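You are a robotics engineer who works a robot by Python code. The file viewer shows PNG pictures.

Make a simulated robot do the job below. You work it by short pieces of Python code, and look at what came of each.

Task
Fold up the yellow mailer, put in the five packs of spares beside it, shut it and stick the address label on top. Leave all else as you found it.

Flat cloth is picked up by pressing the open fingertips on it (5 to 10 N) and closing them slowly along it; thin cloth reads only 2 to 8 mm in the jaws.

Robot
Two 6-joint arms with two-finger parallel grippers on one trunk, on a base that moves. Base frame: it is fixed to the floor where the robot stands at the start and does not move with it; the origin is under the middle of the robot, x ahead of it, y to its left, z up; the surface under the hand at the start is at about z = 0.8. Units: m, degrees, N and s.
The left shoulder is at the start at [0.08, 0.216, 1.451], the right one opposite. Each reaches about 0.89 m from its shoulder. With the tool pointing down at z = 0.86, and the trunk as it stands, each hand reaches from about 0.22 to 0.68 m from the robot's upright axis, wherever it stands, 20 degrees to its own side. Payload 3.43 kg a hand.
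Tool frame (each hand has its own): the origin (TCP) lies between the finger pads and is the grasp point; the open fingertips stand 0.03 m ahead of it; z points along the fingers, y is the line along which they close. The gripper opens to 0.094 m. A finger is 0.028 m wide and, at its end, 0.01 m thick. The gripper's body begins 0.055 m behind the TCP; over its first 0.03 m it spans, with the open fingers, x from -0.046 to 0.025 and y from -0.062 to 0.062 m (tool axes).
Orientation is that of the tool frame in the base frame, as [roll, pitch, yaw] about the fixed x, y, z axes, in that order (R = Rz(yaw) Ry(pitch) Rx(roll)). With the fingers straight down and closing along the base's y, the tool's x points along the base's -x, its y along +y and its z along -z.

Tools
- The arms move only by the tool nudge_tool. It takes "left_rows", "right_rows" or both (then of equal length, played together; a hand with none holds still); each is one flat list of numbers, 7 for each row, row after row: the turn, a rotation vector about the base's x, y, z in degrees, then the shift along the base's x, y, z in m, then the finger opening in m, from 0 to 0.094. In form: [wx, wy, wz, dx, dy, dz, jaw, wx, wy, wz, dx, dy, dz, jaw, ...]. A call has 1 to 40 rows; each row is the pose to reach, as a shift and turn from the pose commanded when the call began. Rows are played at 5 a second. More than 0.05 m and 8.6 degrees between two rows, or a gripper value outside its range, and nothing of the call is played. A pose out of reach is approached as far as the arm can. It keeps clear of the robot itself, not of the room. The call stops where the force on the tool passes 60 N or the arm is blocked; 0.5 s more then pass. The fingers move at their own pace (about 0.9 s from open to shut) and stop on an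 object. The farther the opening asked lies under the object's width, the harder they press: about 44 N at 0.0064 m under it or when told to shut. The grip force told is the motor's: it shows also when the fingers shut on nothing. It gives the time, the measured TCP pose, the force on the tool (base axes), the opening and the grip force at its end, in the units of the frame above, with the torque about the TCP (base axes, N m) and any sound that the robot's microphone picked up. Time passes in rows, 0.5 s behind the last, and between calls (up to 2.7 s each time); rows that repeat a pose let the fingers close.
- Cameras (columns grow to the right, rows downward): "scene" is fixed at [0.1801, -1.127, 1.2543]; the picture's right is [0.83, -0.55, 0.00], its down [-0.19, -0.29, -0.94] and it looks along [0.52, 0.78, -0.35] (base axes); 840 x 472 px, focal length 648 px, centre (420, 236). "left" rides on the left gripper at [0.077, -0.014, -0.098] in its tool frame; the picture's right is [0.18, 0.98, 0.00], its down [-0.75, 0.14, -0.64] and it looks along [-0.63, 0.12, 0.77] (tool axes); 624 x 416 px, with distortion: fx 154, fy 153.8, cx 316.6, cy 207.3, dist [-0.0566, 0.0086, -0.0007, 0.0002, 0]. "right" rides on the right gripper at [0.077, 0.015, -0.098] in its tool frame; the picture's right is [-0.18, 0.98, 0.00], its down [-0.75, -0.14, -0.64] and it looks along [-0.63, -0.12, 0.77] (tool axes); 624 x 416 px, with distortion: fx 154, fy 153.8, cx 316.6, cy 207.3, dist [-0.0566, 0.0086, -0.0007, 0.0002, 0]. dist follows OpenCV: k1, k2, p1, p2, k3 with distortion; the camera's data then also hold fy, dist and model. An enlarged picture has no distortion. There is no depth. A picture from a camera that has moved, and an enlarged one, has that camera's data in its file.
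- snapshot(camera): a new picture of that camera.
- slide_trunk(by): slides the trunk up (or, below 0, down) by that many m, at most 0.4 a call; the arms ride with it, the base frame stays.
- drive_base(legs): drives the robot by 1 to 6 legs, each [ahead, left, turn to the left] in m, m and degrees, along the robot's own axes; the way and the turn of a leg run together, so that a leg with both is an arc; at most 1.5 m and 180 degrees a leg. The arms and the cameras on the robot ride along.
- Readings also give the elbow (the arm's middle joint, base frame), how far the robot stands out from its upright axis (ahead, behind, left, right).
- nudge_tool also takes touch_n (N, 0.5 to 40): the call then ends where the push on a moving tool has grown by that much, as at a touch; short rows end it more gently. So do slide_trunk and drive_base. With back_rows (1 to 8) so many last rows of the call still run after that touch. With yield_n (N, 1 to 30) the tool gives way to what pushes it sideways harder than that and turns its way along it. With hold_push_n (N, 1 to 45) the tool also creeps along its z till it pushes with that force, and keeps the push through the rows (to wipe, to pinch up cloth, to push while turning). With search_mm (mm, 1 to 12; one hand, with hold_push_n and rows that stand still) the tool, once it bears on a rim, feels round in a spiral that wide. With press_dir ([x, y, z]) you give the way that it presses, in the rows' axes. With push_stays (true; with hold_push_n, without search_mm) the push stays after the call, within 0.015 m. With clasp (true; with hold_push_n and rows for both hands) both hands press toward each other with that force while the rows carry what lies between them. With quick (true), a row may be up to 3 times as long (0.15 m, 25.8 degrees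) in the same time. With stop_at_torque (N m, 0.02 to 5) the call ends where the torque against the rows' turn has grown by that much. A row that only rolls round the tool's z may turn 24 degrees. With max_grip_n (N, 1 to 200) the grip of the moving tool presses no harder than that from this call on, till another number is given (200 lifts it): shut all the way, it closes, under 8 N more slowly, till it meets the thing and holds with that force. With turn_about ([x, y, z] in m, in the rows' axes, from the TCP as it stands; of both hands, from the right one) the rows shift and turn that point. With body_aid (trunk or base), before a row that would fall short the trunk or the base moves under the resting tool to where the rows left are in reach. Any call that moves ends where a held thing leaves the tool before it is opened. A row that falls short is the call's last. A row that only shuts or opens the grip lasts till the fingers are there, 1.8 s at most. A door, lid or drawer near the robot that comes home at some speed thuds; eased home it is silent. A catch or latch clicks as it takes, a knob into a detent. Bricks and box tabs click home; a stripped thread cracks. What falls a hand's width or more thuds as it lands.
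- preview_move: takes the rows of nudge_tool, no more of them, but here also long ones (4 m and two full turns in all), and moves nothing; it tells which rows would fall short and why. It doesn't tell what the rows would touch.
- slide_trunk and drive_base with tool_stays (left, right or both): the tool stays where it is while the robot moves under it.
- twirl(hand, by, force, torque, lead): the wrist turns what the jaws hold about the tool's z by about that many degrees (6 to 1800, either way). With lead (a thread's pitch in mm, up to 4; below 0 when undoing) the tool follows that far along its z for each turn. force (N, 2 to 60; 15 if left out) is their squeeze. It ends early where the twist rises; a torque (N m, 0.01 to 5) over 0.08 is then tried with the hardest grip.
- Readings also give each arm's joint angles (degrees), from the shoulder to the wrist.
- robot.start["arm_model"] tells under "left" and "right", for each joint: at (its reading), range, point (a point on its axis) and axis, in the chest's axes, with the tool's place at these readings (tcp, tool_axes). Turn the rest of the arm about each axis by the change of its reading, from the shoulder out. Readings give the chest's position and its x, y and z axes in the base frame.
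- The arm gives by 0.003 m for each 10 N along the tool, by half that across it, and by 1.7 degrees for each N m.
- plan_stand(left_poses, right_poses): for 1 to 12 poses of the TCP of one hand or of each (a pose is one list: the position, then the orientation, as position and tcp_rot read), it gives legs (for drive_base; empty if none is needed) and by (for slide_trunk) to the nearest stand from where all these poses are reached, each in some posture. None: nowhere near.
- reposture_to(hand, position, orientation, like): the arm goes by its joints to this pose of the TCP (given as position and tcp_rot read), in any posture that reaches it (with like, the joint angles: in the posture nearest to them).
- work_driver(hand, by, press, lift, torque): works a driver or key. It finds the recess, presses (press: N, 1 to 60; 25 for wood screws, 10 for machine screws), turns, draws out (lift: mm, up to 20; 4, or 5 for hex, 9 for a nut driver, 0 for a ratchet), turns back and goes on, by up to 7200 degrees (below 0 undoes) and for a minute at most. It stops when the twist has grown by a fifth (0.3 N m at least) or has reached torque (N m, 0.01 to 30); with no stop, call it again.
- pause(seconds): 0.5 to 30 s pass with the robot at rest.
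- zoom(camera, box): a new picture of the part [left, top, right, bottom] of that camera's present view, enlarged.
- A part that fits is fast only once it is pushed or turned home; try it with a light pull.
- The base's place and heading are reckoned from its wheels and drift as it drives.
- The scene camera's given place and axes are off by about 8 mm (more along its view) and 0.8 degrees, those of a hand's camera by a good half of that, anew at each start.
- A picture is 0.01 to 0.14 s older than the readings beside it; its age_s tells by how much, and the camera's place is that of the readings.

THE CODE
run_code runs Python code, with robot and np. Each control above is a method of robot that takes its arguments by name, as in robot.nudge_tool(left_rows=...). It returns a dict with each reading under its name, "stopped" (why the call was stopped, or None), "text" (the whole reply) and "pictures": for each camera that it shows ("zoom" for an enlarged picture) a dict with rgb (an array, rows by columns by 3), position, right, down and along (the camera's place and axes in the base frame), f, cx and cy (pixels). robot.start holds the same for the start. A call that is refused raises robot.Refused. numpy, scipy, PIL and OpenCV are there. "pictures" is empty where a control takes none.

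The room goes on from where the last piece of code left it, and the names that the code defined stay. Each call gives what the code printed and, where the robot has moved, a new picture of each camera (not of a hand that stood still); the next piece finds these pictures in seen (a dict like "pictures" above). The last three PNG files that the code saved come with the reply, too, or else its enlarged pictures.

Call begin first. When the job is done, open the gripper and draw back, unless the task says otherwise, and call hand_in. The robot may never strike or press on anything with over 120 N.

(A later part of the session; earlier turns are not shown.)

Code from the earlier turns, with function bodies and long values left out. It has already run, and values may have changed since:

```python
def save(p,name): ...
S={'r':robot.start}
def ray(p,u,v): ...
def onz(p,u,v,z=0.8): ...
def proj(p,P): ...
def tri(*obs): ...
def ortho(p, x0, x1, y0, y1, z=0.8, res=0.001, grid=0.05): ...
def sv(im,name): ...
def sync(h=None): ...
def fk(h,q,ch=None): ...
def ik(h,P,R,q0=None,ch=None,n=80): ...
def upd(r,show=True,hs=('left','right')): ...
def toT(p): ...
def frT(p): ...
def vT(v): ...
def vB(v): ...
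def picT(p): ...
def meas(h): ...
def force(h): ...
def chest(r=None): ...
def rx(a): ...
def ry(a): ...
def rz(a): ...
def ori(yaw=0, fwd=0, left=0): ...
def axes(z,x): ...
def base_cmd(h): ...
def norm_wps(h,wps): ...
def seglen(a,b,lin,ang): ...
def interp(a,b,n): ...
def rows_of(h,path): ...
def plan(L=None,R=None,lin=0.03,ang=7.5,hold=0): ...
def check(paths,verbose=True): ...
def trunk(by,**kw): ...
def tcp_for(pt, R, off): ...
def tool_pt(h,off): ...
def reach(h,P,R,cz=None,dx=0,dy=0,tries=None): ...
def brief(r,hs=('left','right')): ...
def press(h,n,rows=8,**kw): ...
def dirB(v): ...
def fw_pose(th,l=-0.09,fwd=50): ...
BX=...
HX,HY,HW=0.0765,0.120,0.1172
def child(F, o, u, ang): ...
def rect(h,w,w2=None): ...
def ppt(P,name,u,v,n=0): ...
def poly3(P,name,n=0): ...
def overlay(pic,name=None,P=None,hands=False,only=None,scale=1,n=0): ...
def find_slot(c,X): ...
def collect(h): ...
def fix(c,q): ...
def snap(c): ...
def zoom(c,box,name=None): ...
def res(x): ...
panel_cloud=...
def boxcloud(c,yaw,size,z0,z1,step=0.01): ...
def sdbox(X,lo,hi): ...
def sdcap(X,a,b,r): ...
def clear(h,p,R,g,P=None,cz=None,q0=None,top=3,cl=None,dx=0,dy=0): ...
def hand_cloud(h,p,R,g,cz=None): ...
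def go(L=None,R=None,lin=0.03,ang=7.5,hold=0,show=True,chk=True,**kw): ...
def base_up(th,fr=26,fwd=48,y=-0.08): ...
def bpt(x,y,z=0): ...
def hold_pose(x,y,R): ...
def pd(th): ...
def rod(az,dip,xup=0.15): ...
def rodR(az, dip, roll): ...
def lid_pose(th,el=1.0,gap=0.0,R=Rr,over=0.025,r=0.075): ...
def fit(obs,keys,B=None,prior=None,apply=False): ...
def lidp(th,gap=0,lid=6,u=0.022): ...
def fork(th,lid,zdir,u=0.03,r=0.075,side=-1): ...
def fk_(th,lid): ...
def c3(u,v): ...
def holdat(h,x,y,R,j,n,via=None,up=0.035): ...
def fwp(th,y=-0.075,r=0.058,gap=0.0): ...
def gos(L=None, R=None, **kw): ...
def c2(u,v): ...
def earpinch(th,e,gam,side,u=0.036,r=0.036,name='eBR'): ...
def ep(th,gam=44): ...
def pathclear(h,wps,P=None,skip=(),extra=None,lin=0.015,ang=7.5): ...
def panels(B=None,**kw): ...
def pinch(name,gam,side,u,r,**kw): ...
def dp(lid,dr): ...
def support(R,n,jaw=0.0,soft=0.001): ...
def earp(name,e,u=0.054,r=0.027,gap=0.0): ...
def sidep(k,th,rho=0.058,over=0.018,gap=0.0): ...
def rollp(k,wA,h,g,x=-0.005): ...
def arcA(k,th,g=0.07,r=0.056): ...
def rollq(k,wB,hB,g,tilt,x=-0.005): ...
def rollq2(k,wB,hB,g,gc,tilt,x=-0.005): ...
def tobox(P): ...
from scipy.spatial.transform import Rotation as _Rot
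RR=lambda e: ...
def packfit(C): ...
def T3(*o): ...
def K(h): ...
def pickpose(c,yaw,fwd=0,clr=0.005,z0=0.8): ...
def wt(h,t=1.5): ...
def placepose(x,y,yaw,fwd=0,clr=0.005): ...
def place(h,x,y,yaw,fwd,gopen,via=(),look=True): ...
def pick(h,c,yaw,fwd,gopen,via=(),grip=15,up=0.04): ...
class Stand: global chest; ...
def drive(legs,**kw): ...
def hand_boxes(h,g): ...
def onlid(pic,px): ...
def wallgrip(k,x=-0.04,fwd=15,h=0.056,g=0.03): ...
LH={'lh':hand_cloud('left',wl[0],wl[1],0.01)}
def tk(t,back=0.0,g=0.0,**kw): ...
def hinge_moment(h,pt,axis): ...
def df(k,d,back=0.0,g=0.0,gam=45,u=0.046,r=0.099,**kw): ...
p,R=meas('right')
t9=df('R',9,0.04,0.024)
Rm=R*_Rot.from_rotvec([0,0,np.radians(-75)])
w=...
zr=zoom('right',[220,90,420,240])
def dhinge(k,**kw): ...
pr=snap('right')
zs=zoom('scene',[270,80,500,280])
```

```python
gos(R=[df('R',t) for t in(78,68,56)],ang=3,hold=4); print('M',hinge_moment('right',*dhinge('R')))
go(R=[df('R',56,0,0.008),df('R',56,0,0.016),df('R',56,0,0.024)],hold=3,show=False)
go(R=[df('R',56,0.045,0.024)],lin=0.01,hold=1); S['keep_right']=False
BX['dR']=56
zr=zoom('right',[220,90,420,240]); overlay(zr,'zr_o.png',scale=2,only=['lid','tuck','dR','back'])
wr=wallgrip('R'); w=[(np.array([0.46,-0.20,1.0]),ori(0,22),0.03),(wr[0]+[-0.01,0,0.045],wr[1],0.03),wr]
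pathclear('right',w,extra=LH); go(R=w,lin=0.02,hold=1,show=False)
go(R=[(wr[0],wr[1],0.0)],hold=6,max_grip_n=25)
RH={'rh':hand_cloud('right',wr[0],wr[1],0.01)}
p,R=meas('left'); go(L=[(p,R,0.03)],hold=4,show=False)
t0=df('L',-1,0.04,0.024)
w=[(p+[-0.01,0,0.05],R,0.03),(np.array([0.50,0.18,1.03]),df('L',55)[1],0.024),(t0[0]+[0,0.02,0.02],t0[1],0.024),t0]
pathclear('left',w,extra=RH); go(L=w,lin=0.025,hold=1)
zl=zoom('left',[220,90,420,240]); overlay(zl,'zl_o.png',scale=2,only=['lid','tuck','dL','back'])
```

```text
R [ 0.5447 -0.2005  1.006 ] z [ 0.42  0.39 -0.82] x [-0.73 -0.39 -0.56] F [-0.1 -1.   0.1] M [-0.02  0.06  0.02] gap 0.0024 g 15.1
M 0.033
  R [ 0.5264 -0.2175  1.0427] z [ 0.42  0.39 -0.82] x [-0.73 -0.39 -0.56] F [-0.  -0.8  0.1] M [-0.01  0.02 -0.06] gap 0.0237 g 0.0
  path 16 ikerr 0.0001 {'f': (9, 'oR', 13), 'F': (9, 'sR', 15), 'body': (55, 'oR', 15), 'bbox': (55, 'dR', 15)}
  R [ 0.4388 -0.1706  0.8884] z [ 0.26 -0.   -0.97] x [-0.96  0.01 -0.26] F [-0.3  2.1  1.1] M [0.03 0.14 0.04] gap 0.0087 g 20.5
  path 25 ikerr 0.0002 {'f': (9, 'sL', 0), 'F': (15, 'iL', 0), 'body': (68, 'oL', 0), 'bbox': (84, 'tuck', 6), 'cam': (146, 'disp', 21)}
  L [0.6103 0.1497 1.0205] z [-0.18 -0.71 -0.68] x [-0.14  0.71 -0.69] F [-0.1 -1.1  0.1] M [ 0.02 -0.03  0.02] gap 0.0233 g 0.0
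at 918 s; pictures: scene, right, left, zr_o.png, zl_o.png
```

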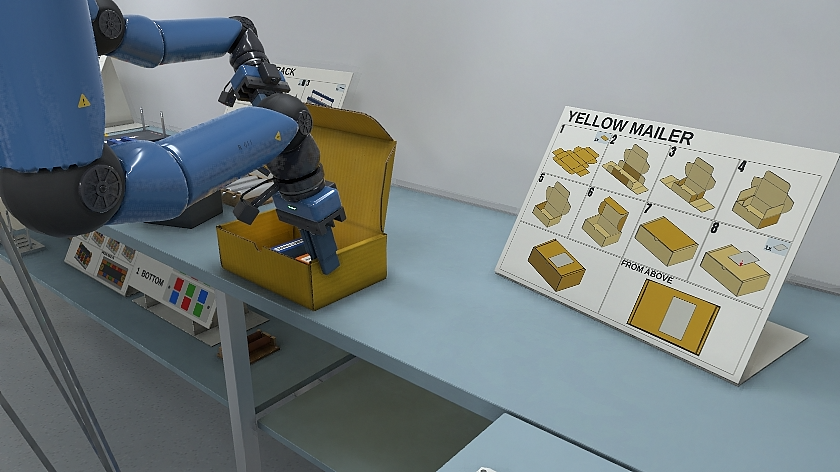

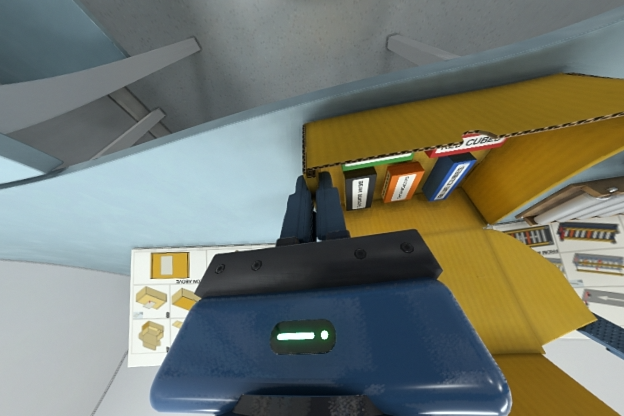

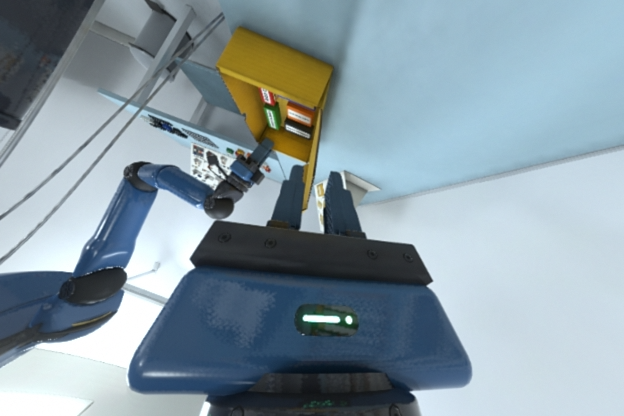

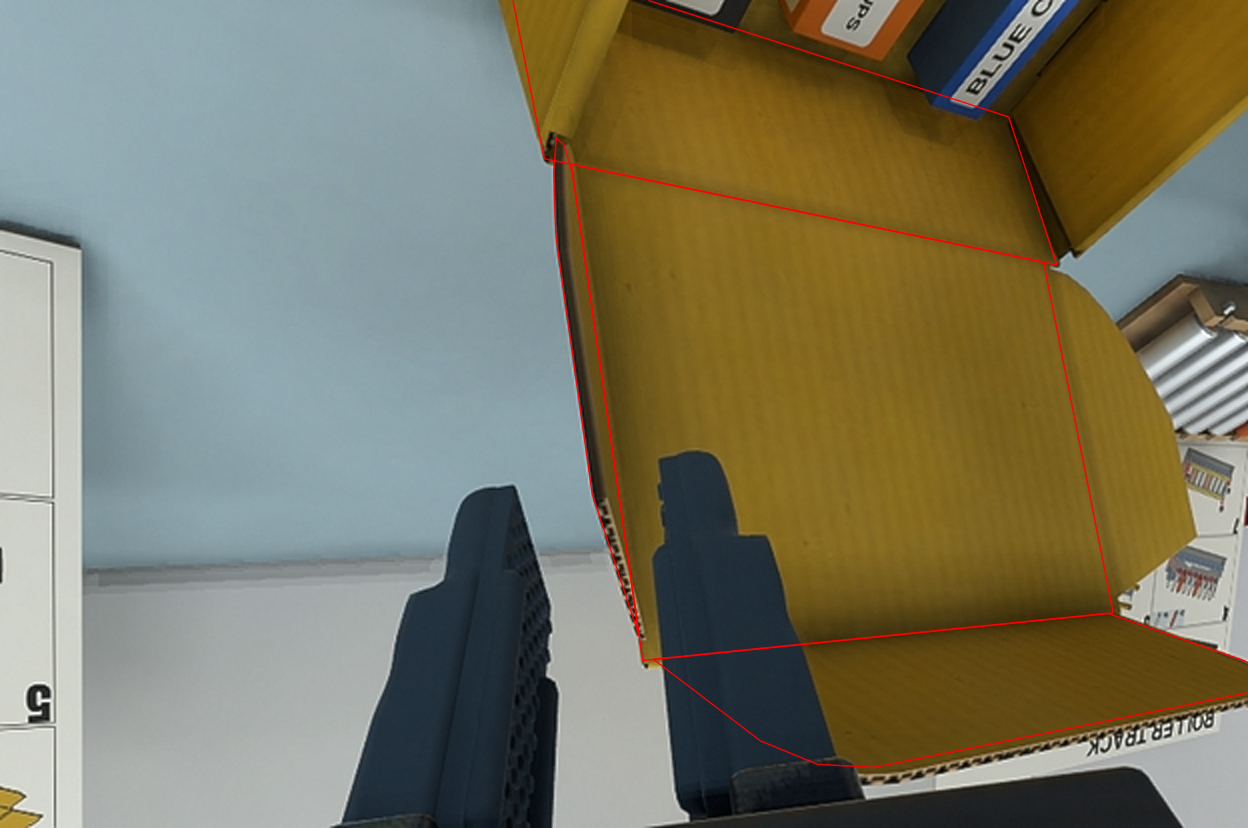

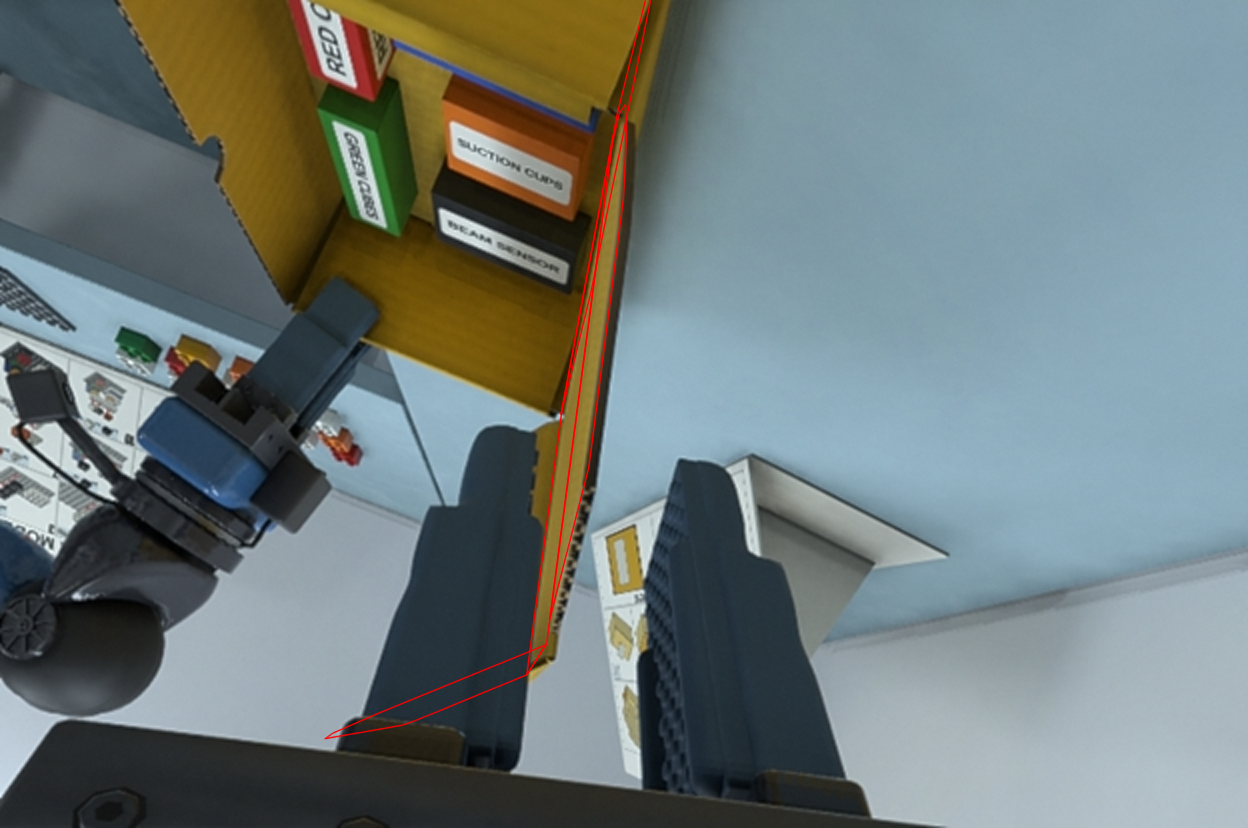

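```python
S['keep_left']=True
go(L=[df('L',-1,0,0.024)],lin=0.008,hold=1,touch_n=5); assert not S['r']['stopped']
go(L=[df('L',-1)],hold=6,max_grip_n=15)
gos(L=[df('L',t) for t in(10,20,30,40,50)],ang=3,hold=3); print('M',hinge_moment('left',*dhinge('L')))
assert np.linalg.norm(force('left'))<15
gos(L=[df('L',t) for t in(60,70,80,88)],ang=3,hold=4); print('M',hinge_moment('left',*dhinge('L')))
pl=snap('left'); overlay(pl,'pl_o.png',P=panels(dL=88),scale=2)
gos(L=[df('L',t) for t in(78,68,56)],ang=3,hold=4); print('M',hinge_moment('left',*dhinge('L')))
go(L=[df('L',56,0,0.008),df('L',56,0,0.016),df('L',56,0,0.024)],hold=3,show=False)
go(L=[df('L',56,0.045,0.024)],lin=0.01,hold=1); S['keep_left']=False
BX['dL']=56
zl=zoom('left',[220,90,420,240]); overlay(zl,'zl_o.png',scale=2,only=['lid','tuck','dL','back'])
```

```text
L [0.6056 0.1194 0.9919] z [-0.17 -0.71 -0.68] x [-0.14  0.71 -0.69] F [-0.7  0.8  0.4] M [-0.01 -0.03  0.02] gap 0.0233 g 0.0
  L [0.606  0.1194 0.9921] z [-0.17 -0.71 -0.68] x [-0.14  0.7  -0.69] F [-0.2 -0.9  1.9] M [-0.03  0.11 -0.08] gap 0.0024 g 17.4
  L [0.5532 0.0969 1.0036] z [ 0.36 -0.46 -0.81] x [-0.68  0.46 -0.57] F [-0.1  0.4  0.5] M [-0.01 -0.07 -0.04] gap 0.0024 g 18.2
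M -0.058
  L [0.5359 0.0566 1.0062] z [ 0.53 -0.02 -0.85] x [-0.84  0.03 -0.53] F [1.1 3.5 0.2] M [-0.02 -0.14  0.06] gap 0.0024 g 18.1
M -0.059
  L [0.5488 0.0921 1.0048] z [ 0.41 -0.39 -0.82] x [-0.73  0.4  -0.56] F [ 0.1 -0.5 -2.3] M [-0.01  0.12 -0.05] gap 0.0024 g 17.5
M -0.005
  L [0.5309 0.1107 1.0423] z [ 0.41 -0.39 -0.82] x [-0.73  0.4  -0.56] F [ 0.3 -0.1 -0.1] M [-0.    0.02  0.  ] gap 0.0235 g 0.0
at 939 s; pictures: scene, left, pl_o.png, zl_o.png
```

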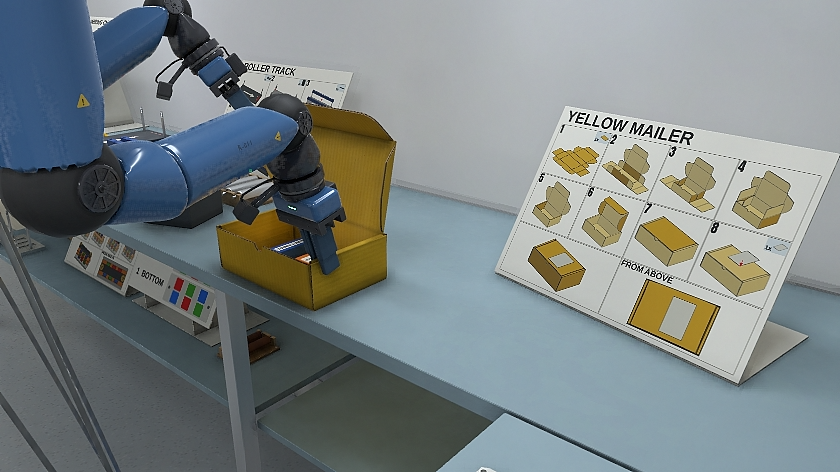

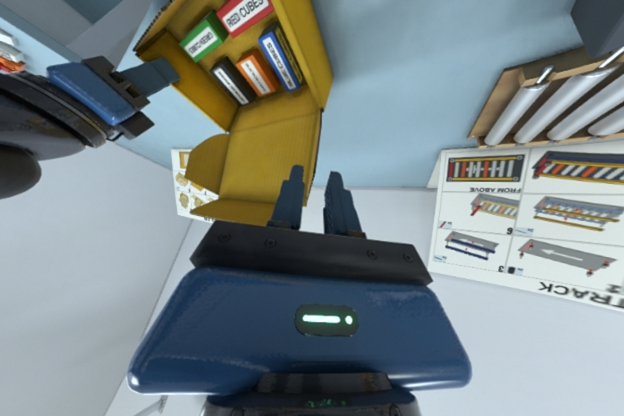

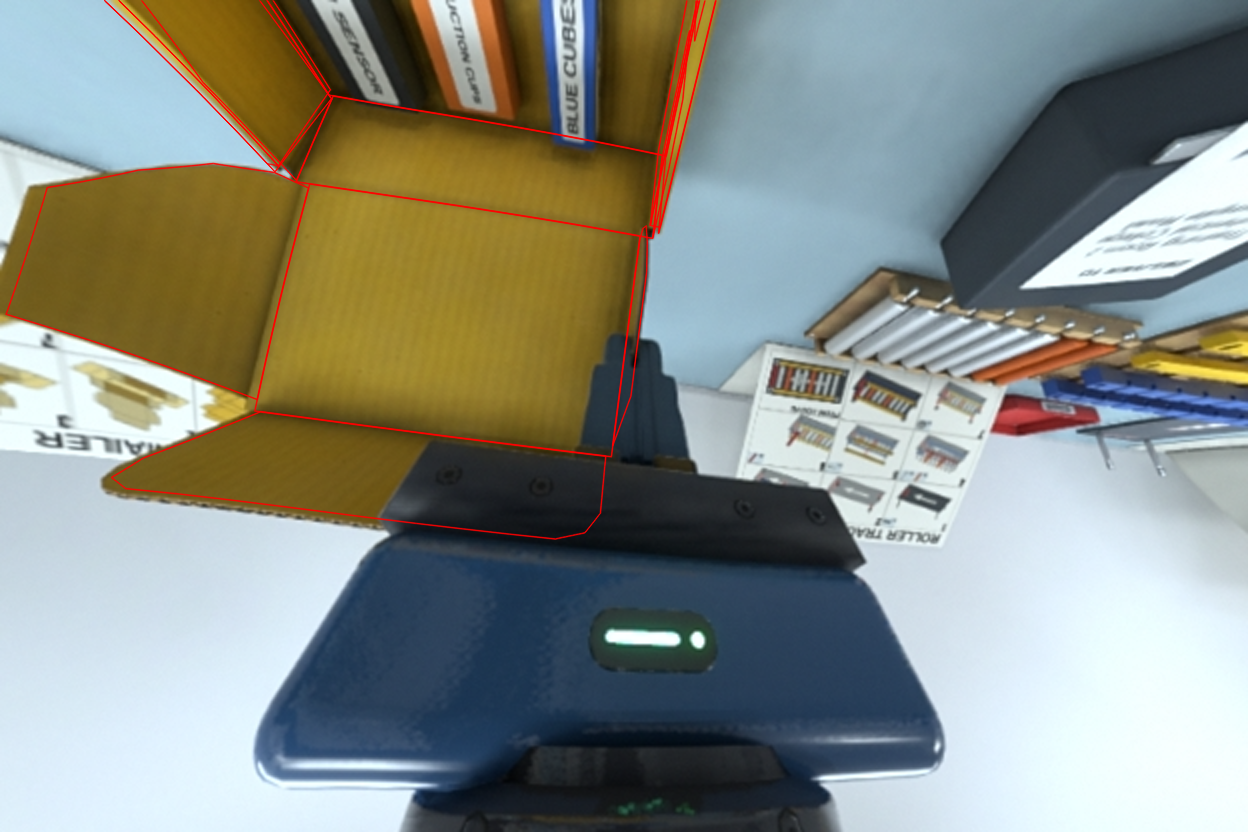

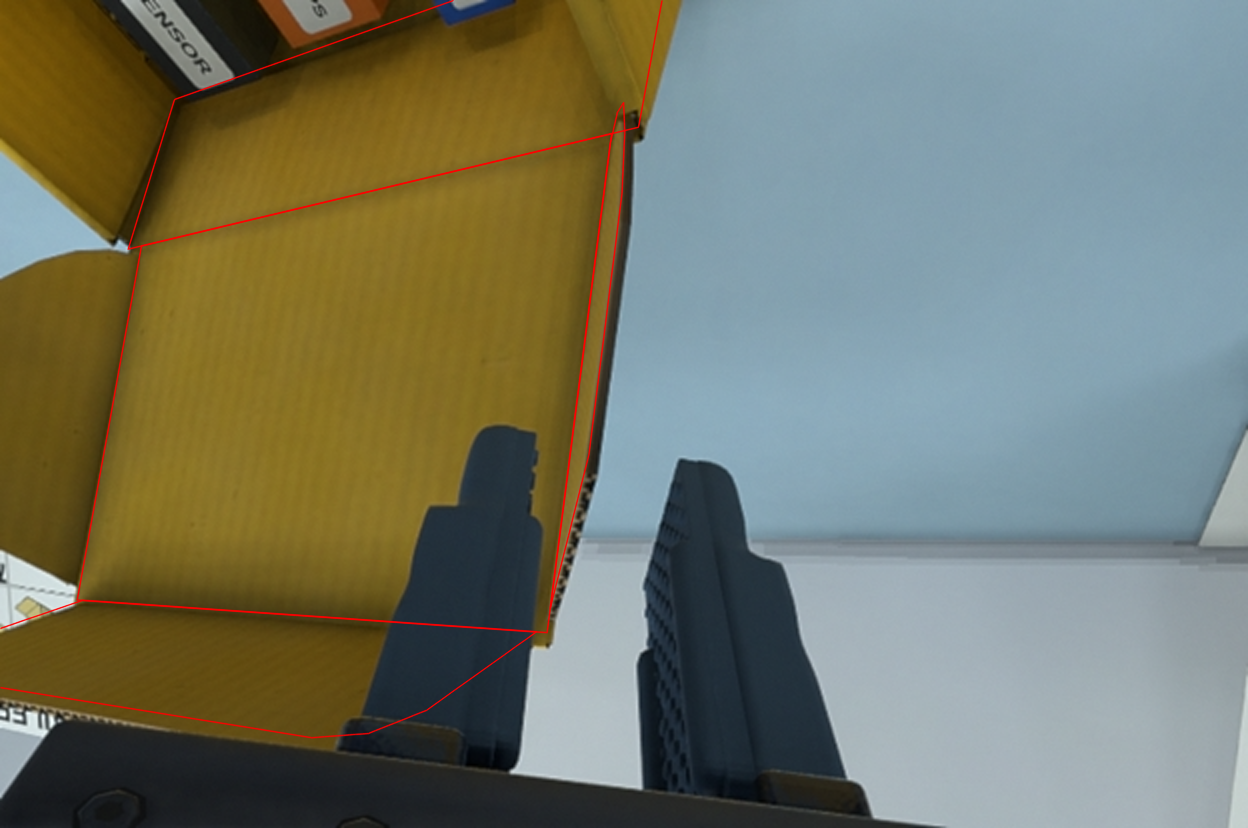

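```python
p,R=meas('right'); go(R=[(p,R,0.03)],hold=4,show=False)
w=[(p+[-0.01,0,0.05],R,0.03),(np.array([0.47,-0.21,1.02]),ori(20,25),0.024),df('R',56,0.055,0.024)]
pathclear('right',w); go(R=w,lin=0.025,hold=1,show=False)
go(L=[df('L',56,0.055,0.024)],show=False)
drive([[-0.10,-0.012,0]],tool_stays='both')
trunk(1.31-chest()[0][2],tool_stays='both')
zl=zoom('left',[130,20,380,240]); overlay(zl,'zl_o.png',scale=2); zr=zoom('right',[250,20,500,240]); overlay(zr,'zr_o.png',scale=2)
```

```text
path 16 ikerr 0.0001 {'f': (8, 'oR', 0), 'F': (16, 'sR', 0), 'bbox': (61, 'dR', 0), 'body': (68, 'dR', 0)}
  L [0.5267 0.1142 1.0495] z [ 0.41 -0.4  -0.82] x [-0.73  0.4  -0.55] F [-0.1  0.9  0.2] M [ 0.02 -0.01 -0.03] gap 0.0235 g 0.1
  R [ 0.5218 -0.2209  1.0487] z [ 0.42  0.39 -0.82] x [-0.73 -0.39 -0.56] F [ 0.1 -1.  -0.3] M [-0.01  0.   -0.02] gap 0.0234 g 0.0
  base T [-0.096 -0.052] hd -0.2 chest [-0.094 -0.051  1.456]
  L [0.5264 0.1137 1.0499] z [ 0.41 -0.4  -0.82] x [-0.73  0.4  -0.55] F [0.  0.4 0. ] M [0.05 0.01 0.  ] gap 0.0235 g 0.0
  R [ 0.5218 -0.2219  1.0496] z [ 0.42  0.39 -0.82] x [-0.73 -0.39 -0.56] F [-0.5 -0.1  0.1] M [ 0.02 -0.01  0.05] gap 0.0234 g 0.1
  travel [-0.64, 0.2] chest [-0.0956 -0.0522  1.31  ]
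at 949 s; pictures: scene, right, left, zl_o.png, zr_o.png
```

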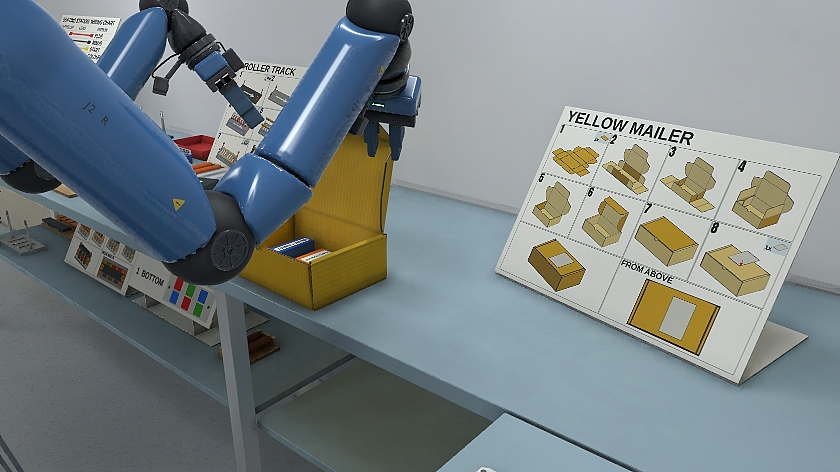

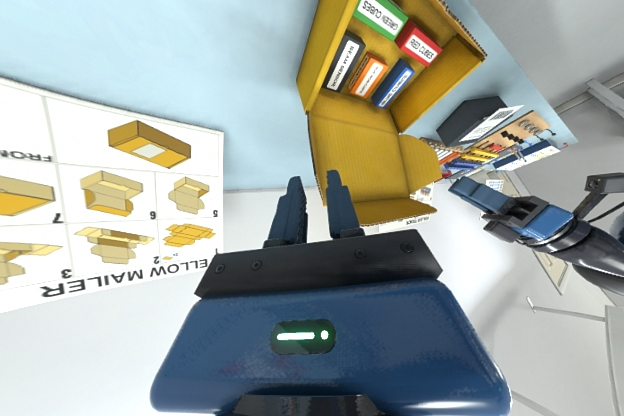

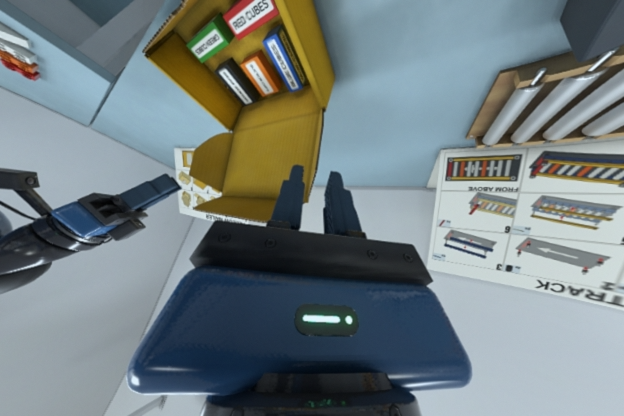

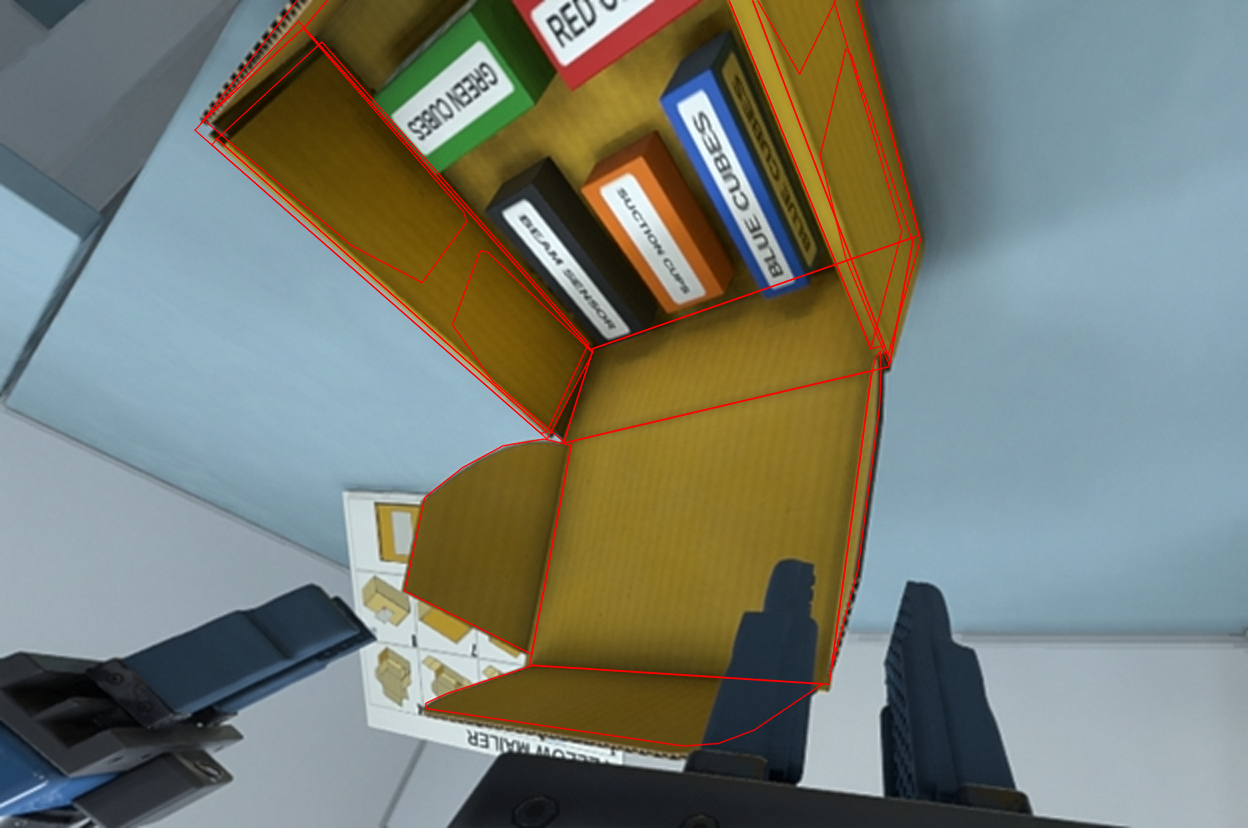

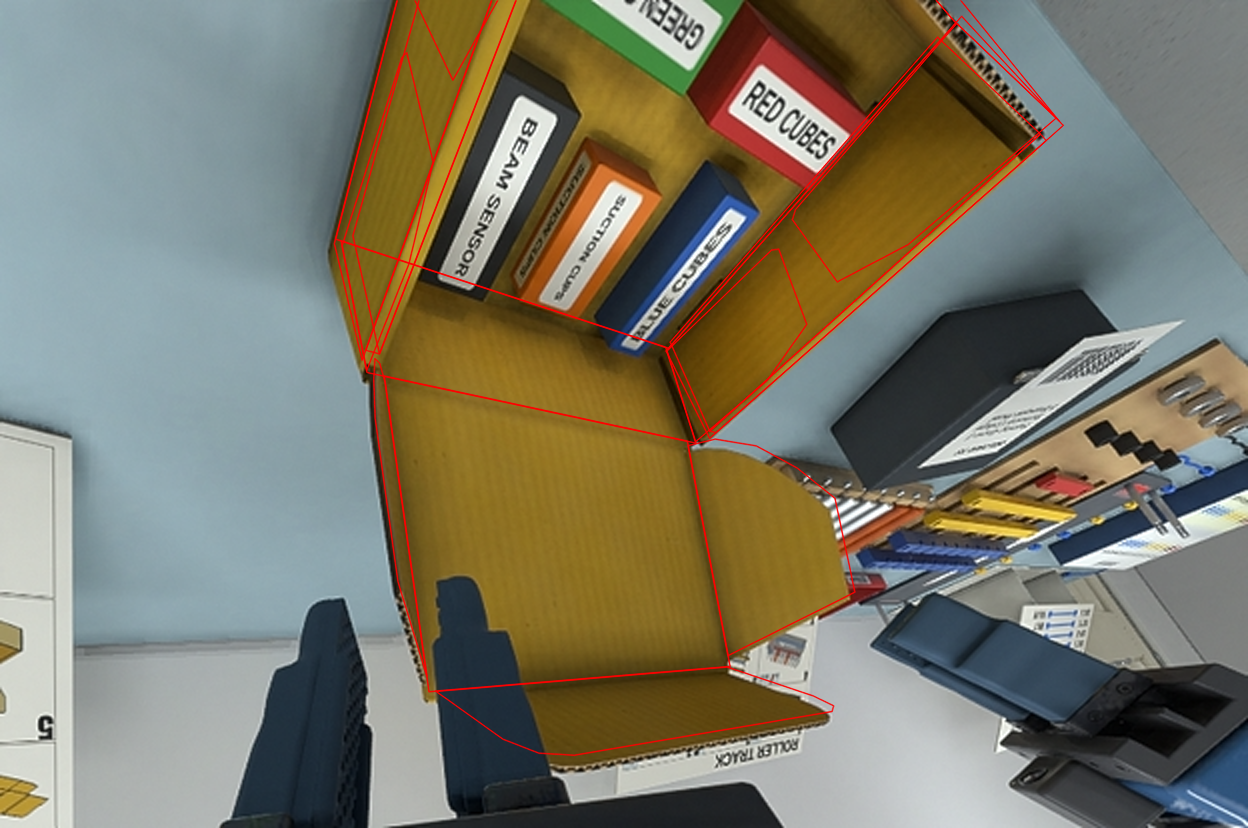

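```python
obs=[(zl,'dR',(0.066,0.119,0),c2(405,592)),(zl,'dR',(0.066,0.063,0),c2(423,499)),(zl,'front',(0.075,HW,0),c2(205,121)),(zl,'lid',(0.1505,0.110,0),c2(829,689)),(zl,'lid',(0.1505,-0.110,0),c2(527,668)),
(zl,'back',(0.074,HW,0),c2(888,367)),(zl,'dL',(0.066,-0.063,0),c2(858,578)),(zl,'tuck',(0.0685,0.0,0),c2(560,732)),
(zr,'dL',(0.066,-0.119,0),c2(849,601)),(zr,'dL',(0.066,-0.063,0),c2(829,508)),(zr,'front',(0.075,-HW,0),c2(1044,134)),(zr,'lid',(0.1505,-0.110,0),c2(429,699)),(zr,'lid',(0.1505,0.110,0),c2(730,672)),
(zr,'back',(0.074,-HW,0),c2(366,378)),(zr,'dR',(0.066,0.063,0),c2(398,592))]
obs=[o for o in obs if o[1]!='tuck']
D=fit(obs,['cx','cy','yaw','front','back','lid','dL','dR'])
overlay(zl,'zl_o.png',P=panels(D),scale=2); overlay(zr,'zr_o.png',P=panels(D),scale=2)
```

```text
{'cx': 0.498, 'cy': -0.0534, 'yaw': -1.0, 'front': 82.4, 'back': 90.0, 'lid': -18.1, 'dL': 61.7, 'dR': 61.9} err mm [ 9.1  5.2  0.9  8.1 11.1  1.9 48.1  7.9  3.1  0.8  8.2 12.2  2.  50.7]
at 949 s; pictures: zl_o.png, zr_o.png
```

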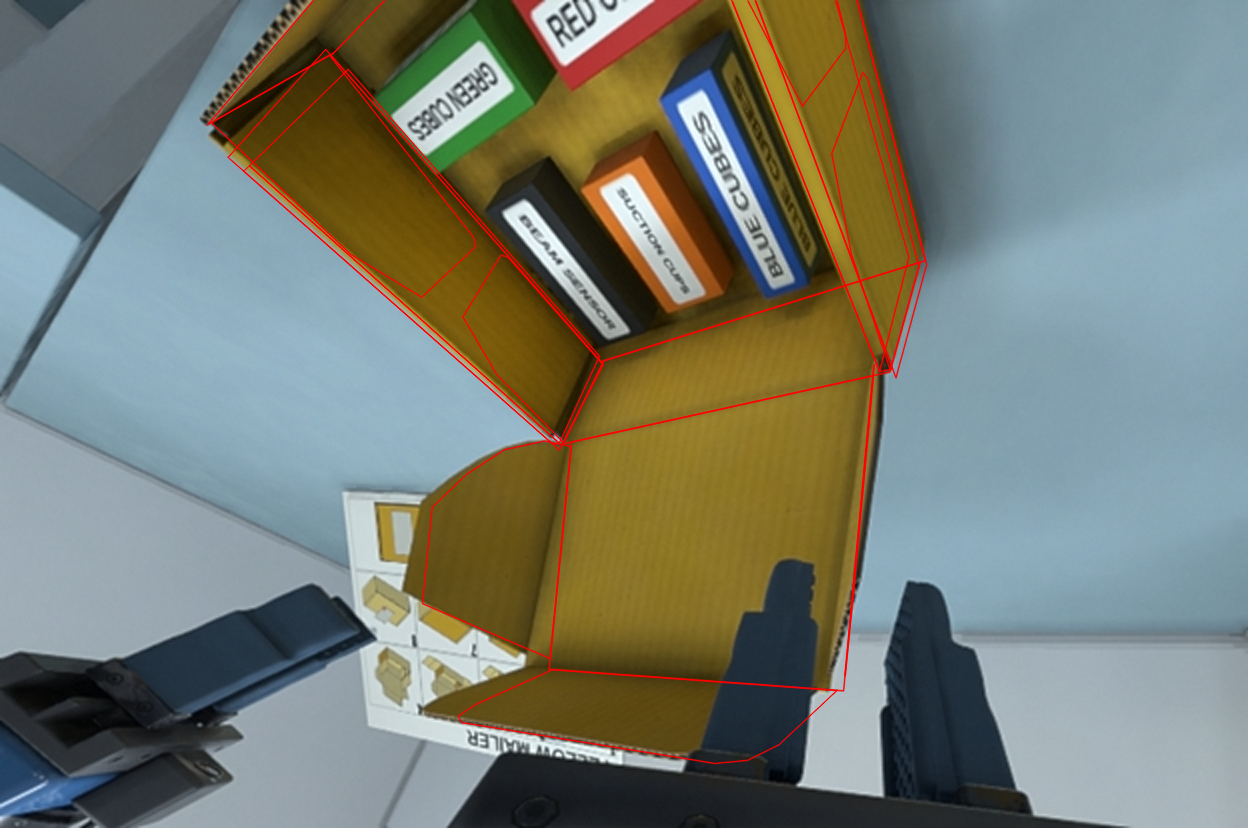

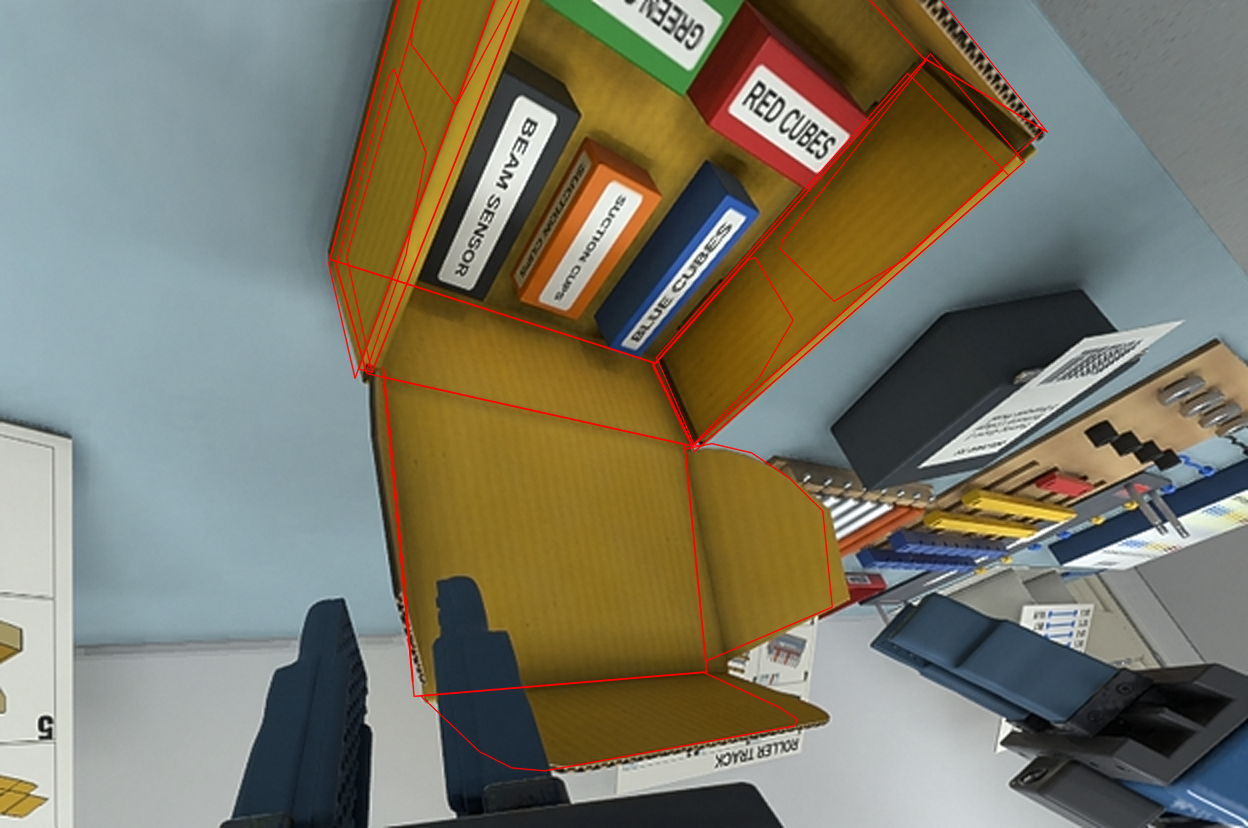

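```python
obs[6]=(zl,'dL',(0.066,-0.119,0),c2(858,578)); obs[-1]=(zr,'dR',(0.066,0.119,0),c2(398,592))
obs+=[(zl,'base',(0.075,-0.1115,0.0015),c2(590,349)),(zr,'base',(0.075,0.1115,0.0015),c2(664,350))]
D=fit(obs,['cx','cy','yaw','front','back','lid','dL','dR'])
overlay(zl,'zl_o.png',P=panels(D),scale=2); overlay(zr,'zr_o.png',P=panels(D),scale=2)
```

```text
{'cx': 0.4891, 'cy': -0.0534, 'yaw': -0.9, 'front': 89.3, 'back': 83.7, 'lid': -7.4, 'dL': 55.5, 'dR': 56.0} err mm [0.1 0.7 1.3 2.  1.  1.  1.6 3.2 3.3 1.  2.9 2.5 2.8 2.7 4.4 3.5]
at 949 s; pictures: zl_o.png, zr_o.png
```

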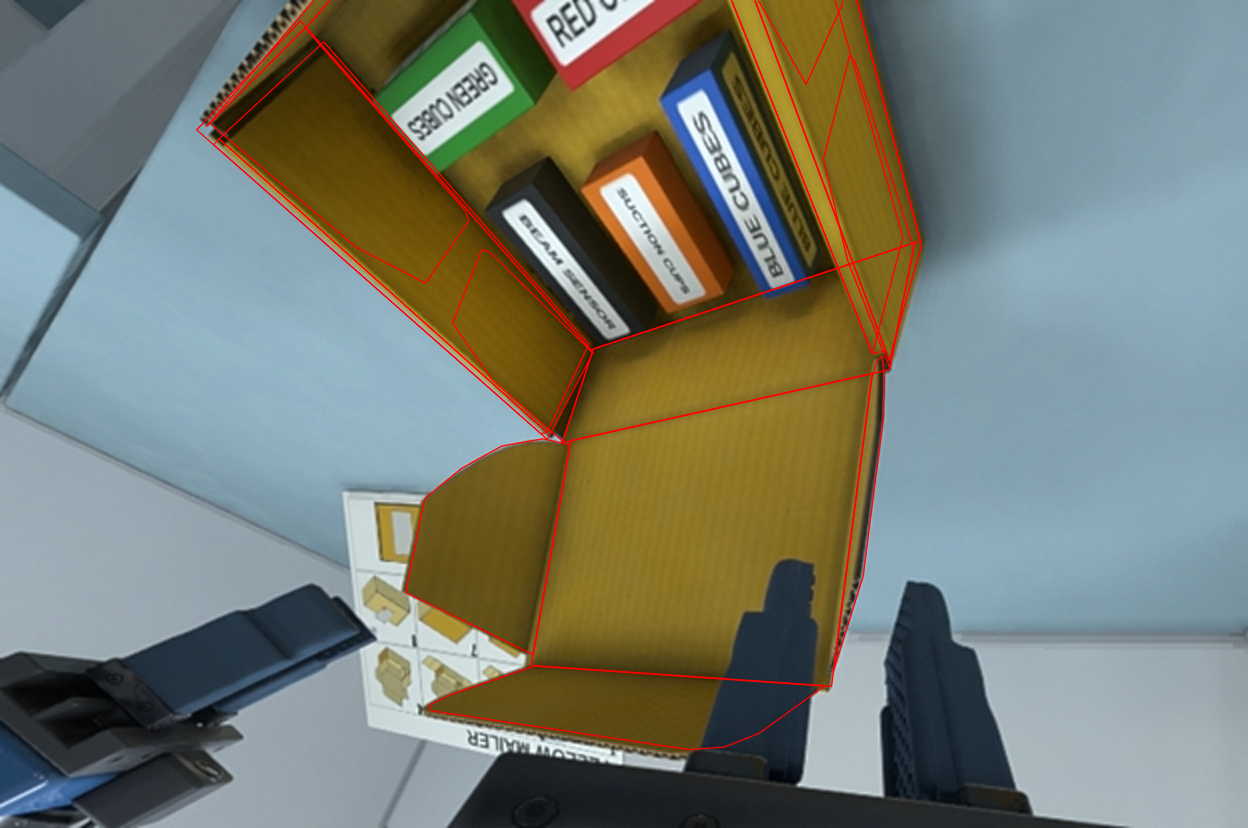

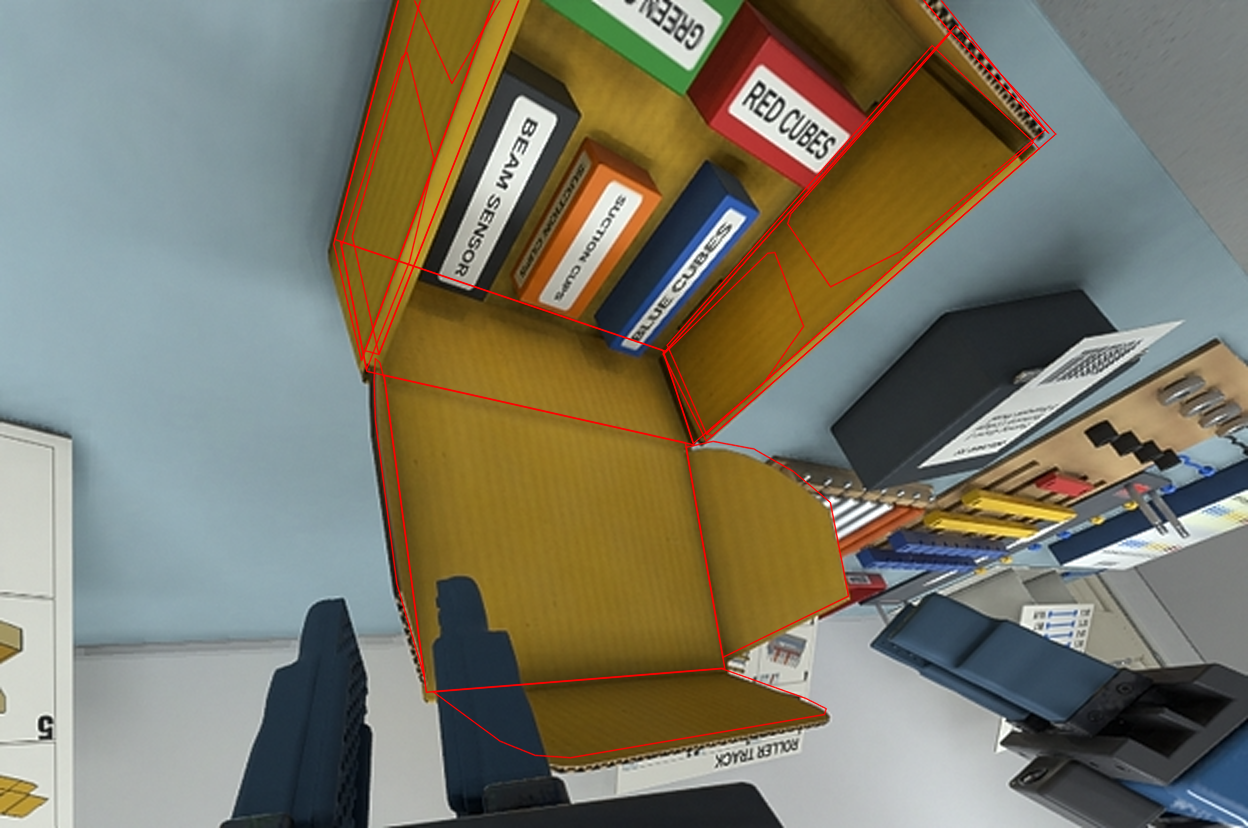

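```python
BX.update(D); BX['tuck']=59
S['keep_left']=S['keep_right']=True; sync()
go(L=[df('L',56,0.03,0.024)],R=[df('R',56,0.03,0.024)],lin=0.01,hold=1,show=False)
go(L=[df('L',56,0,0.024)],R=[df('R',56,0,0.024)],lin=0.008,hold=2,touch_n=5); assert not S['r']['stopped']
go(L=[df('L',56)],R=[df('R',56)],hold=6,max_grip_n=22)
go(L=[df('L',t) for t in(65,75,85,91)],R=[df('R',t) for t in(65,75,85,91)],ang=3,hold=3)
BX['dL']=BX['dR']=91
zl=zoom('left',[260,60,400,200]); overlay(zl,'zl_o.png',scale=2); zr=zoom('right',[240,60,380,200]); overlay(zr,'zr_o.png',scale=2)
```

```text
L [0.5475 0.0926 1.0031] z [ 0.4  -0.4  -0.83] x [-0.73  0.41 -0.55] F [-0.7  0.1  0.4] M [-0.    0.03 -0.01] gap 0.0235 g 0.2
  R [ 0.5466 -0.2006  1.0045] z [ 0.41  0.38 -0.83] x [-0.74 -0.39 -0.54] F [ 0.  -0.2  0.3] M [-0.02  0.01  0.01] gap 0.0234 g 0.1
  L [0.5479 0.0914 1.0057] z [ 0.4  -0.4  -0.83] x [-0.73  0.41 -0.55] F [1.2 2.3 2.6] M [ 0.11 -0.18  0.07] gap 0.0022 g 23.3
  R [ 0.5447 -0.2009  1.0044] z [ 0.41  0.38 -0.83] x [-0.74 -0.39 -0.55] F [ 0.  -2.4  0.7] M [-0.08 -0.08 -0.13] gap 0.0022 g 23.2
  L [0.5382 0.0542 1.0075] z [ 0.52  0.01 -0.85] x [-0.85  0.   -0.52] F [0.2 2.3 1.2] M [-0.    0.03  0.14] gap 0.0022 g 22.9
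  R [ 0.5356 -0.1618  1.0075] z [ 0.52 -0.02 -0.86] x [-0.85  0.03 -0.52] F [-0.5 -1.7 -1.2] M [-0.02 -0.03 -0.12] gap 0.0022 g 22.9
at 958 s; pictures: scene, right, left, zl_o.png, zr_o.png
```

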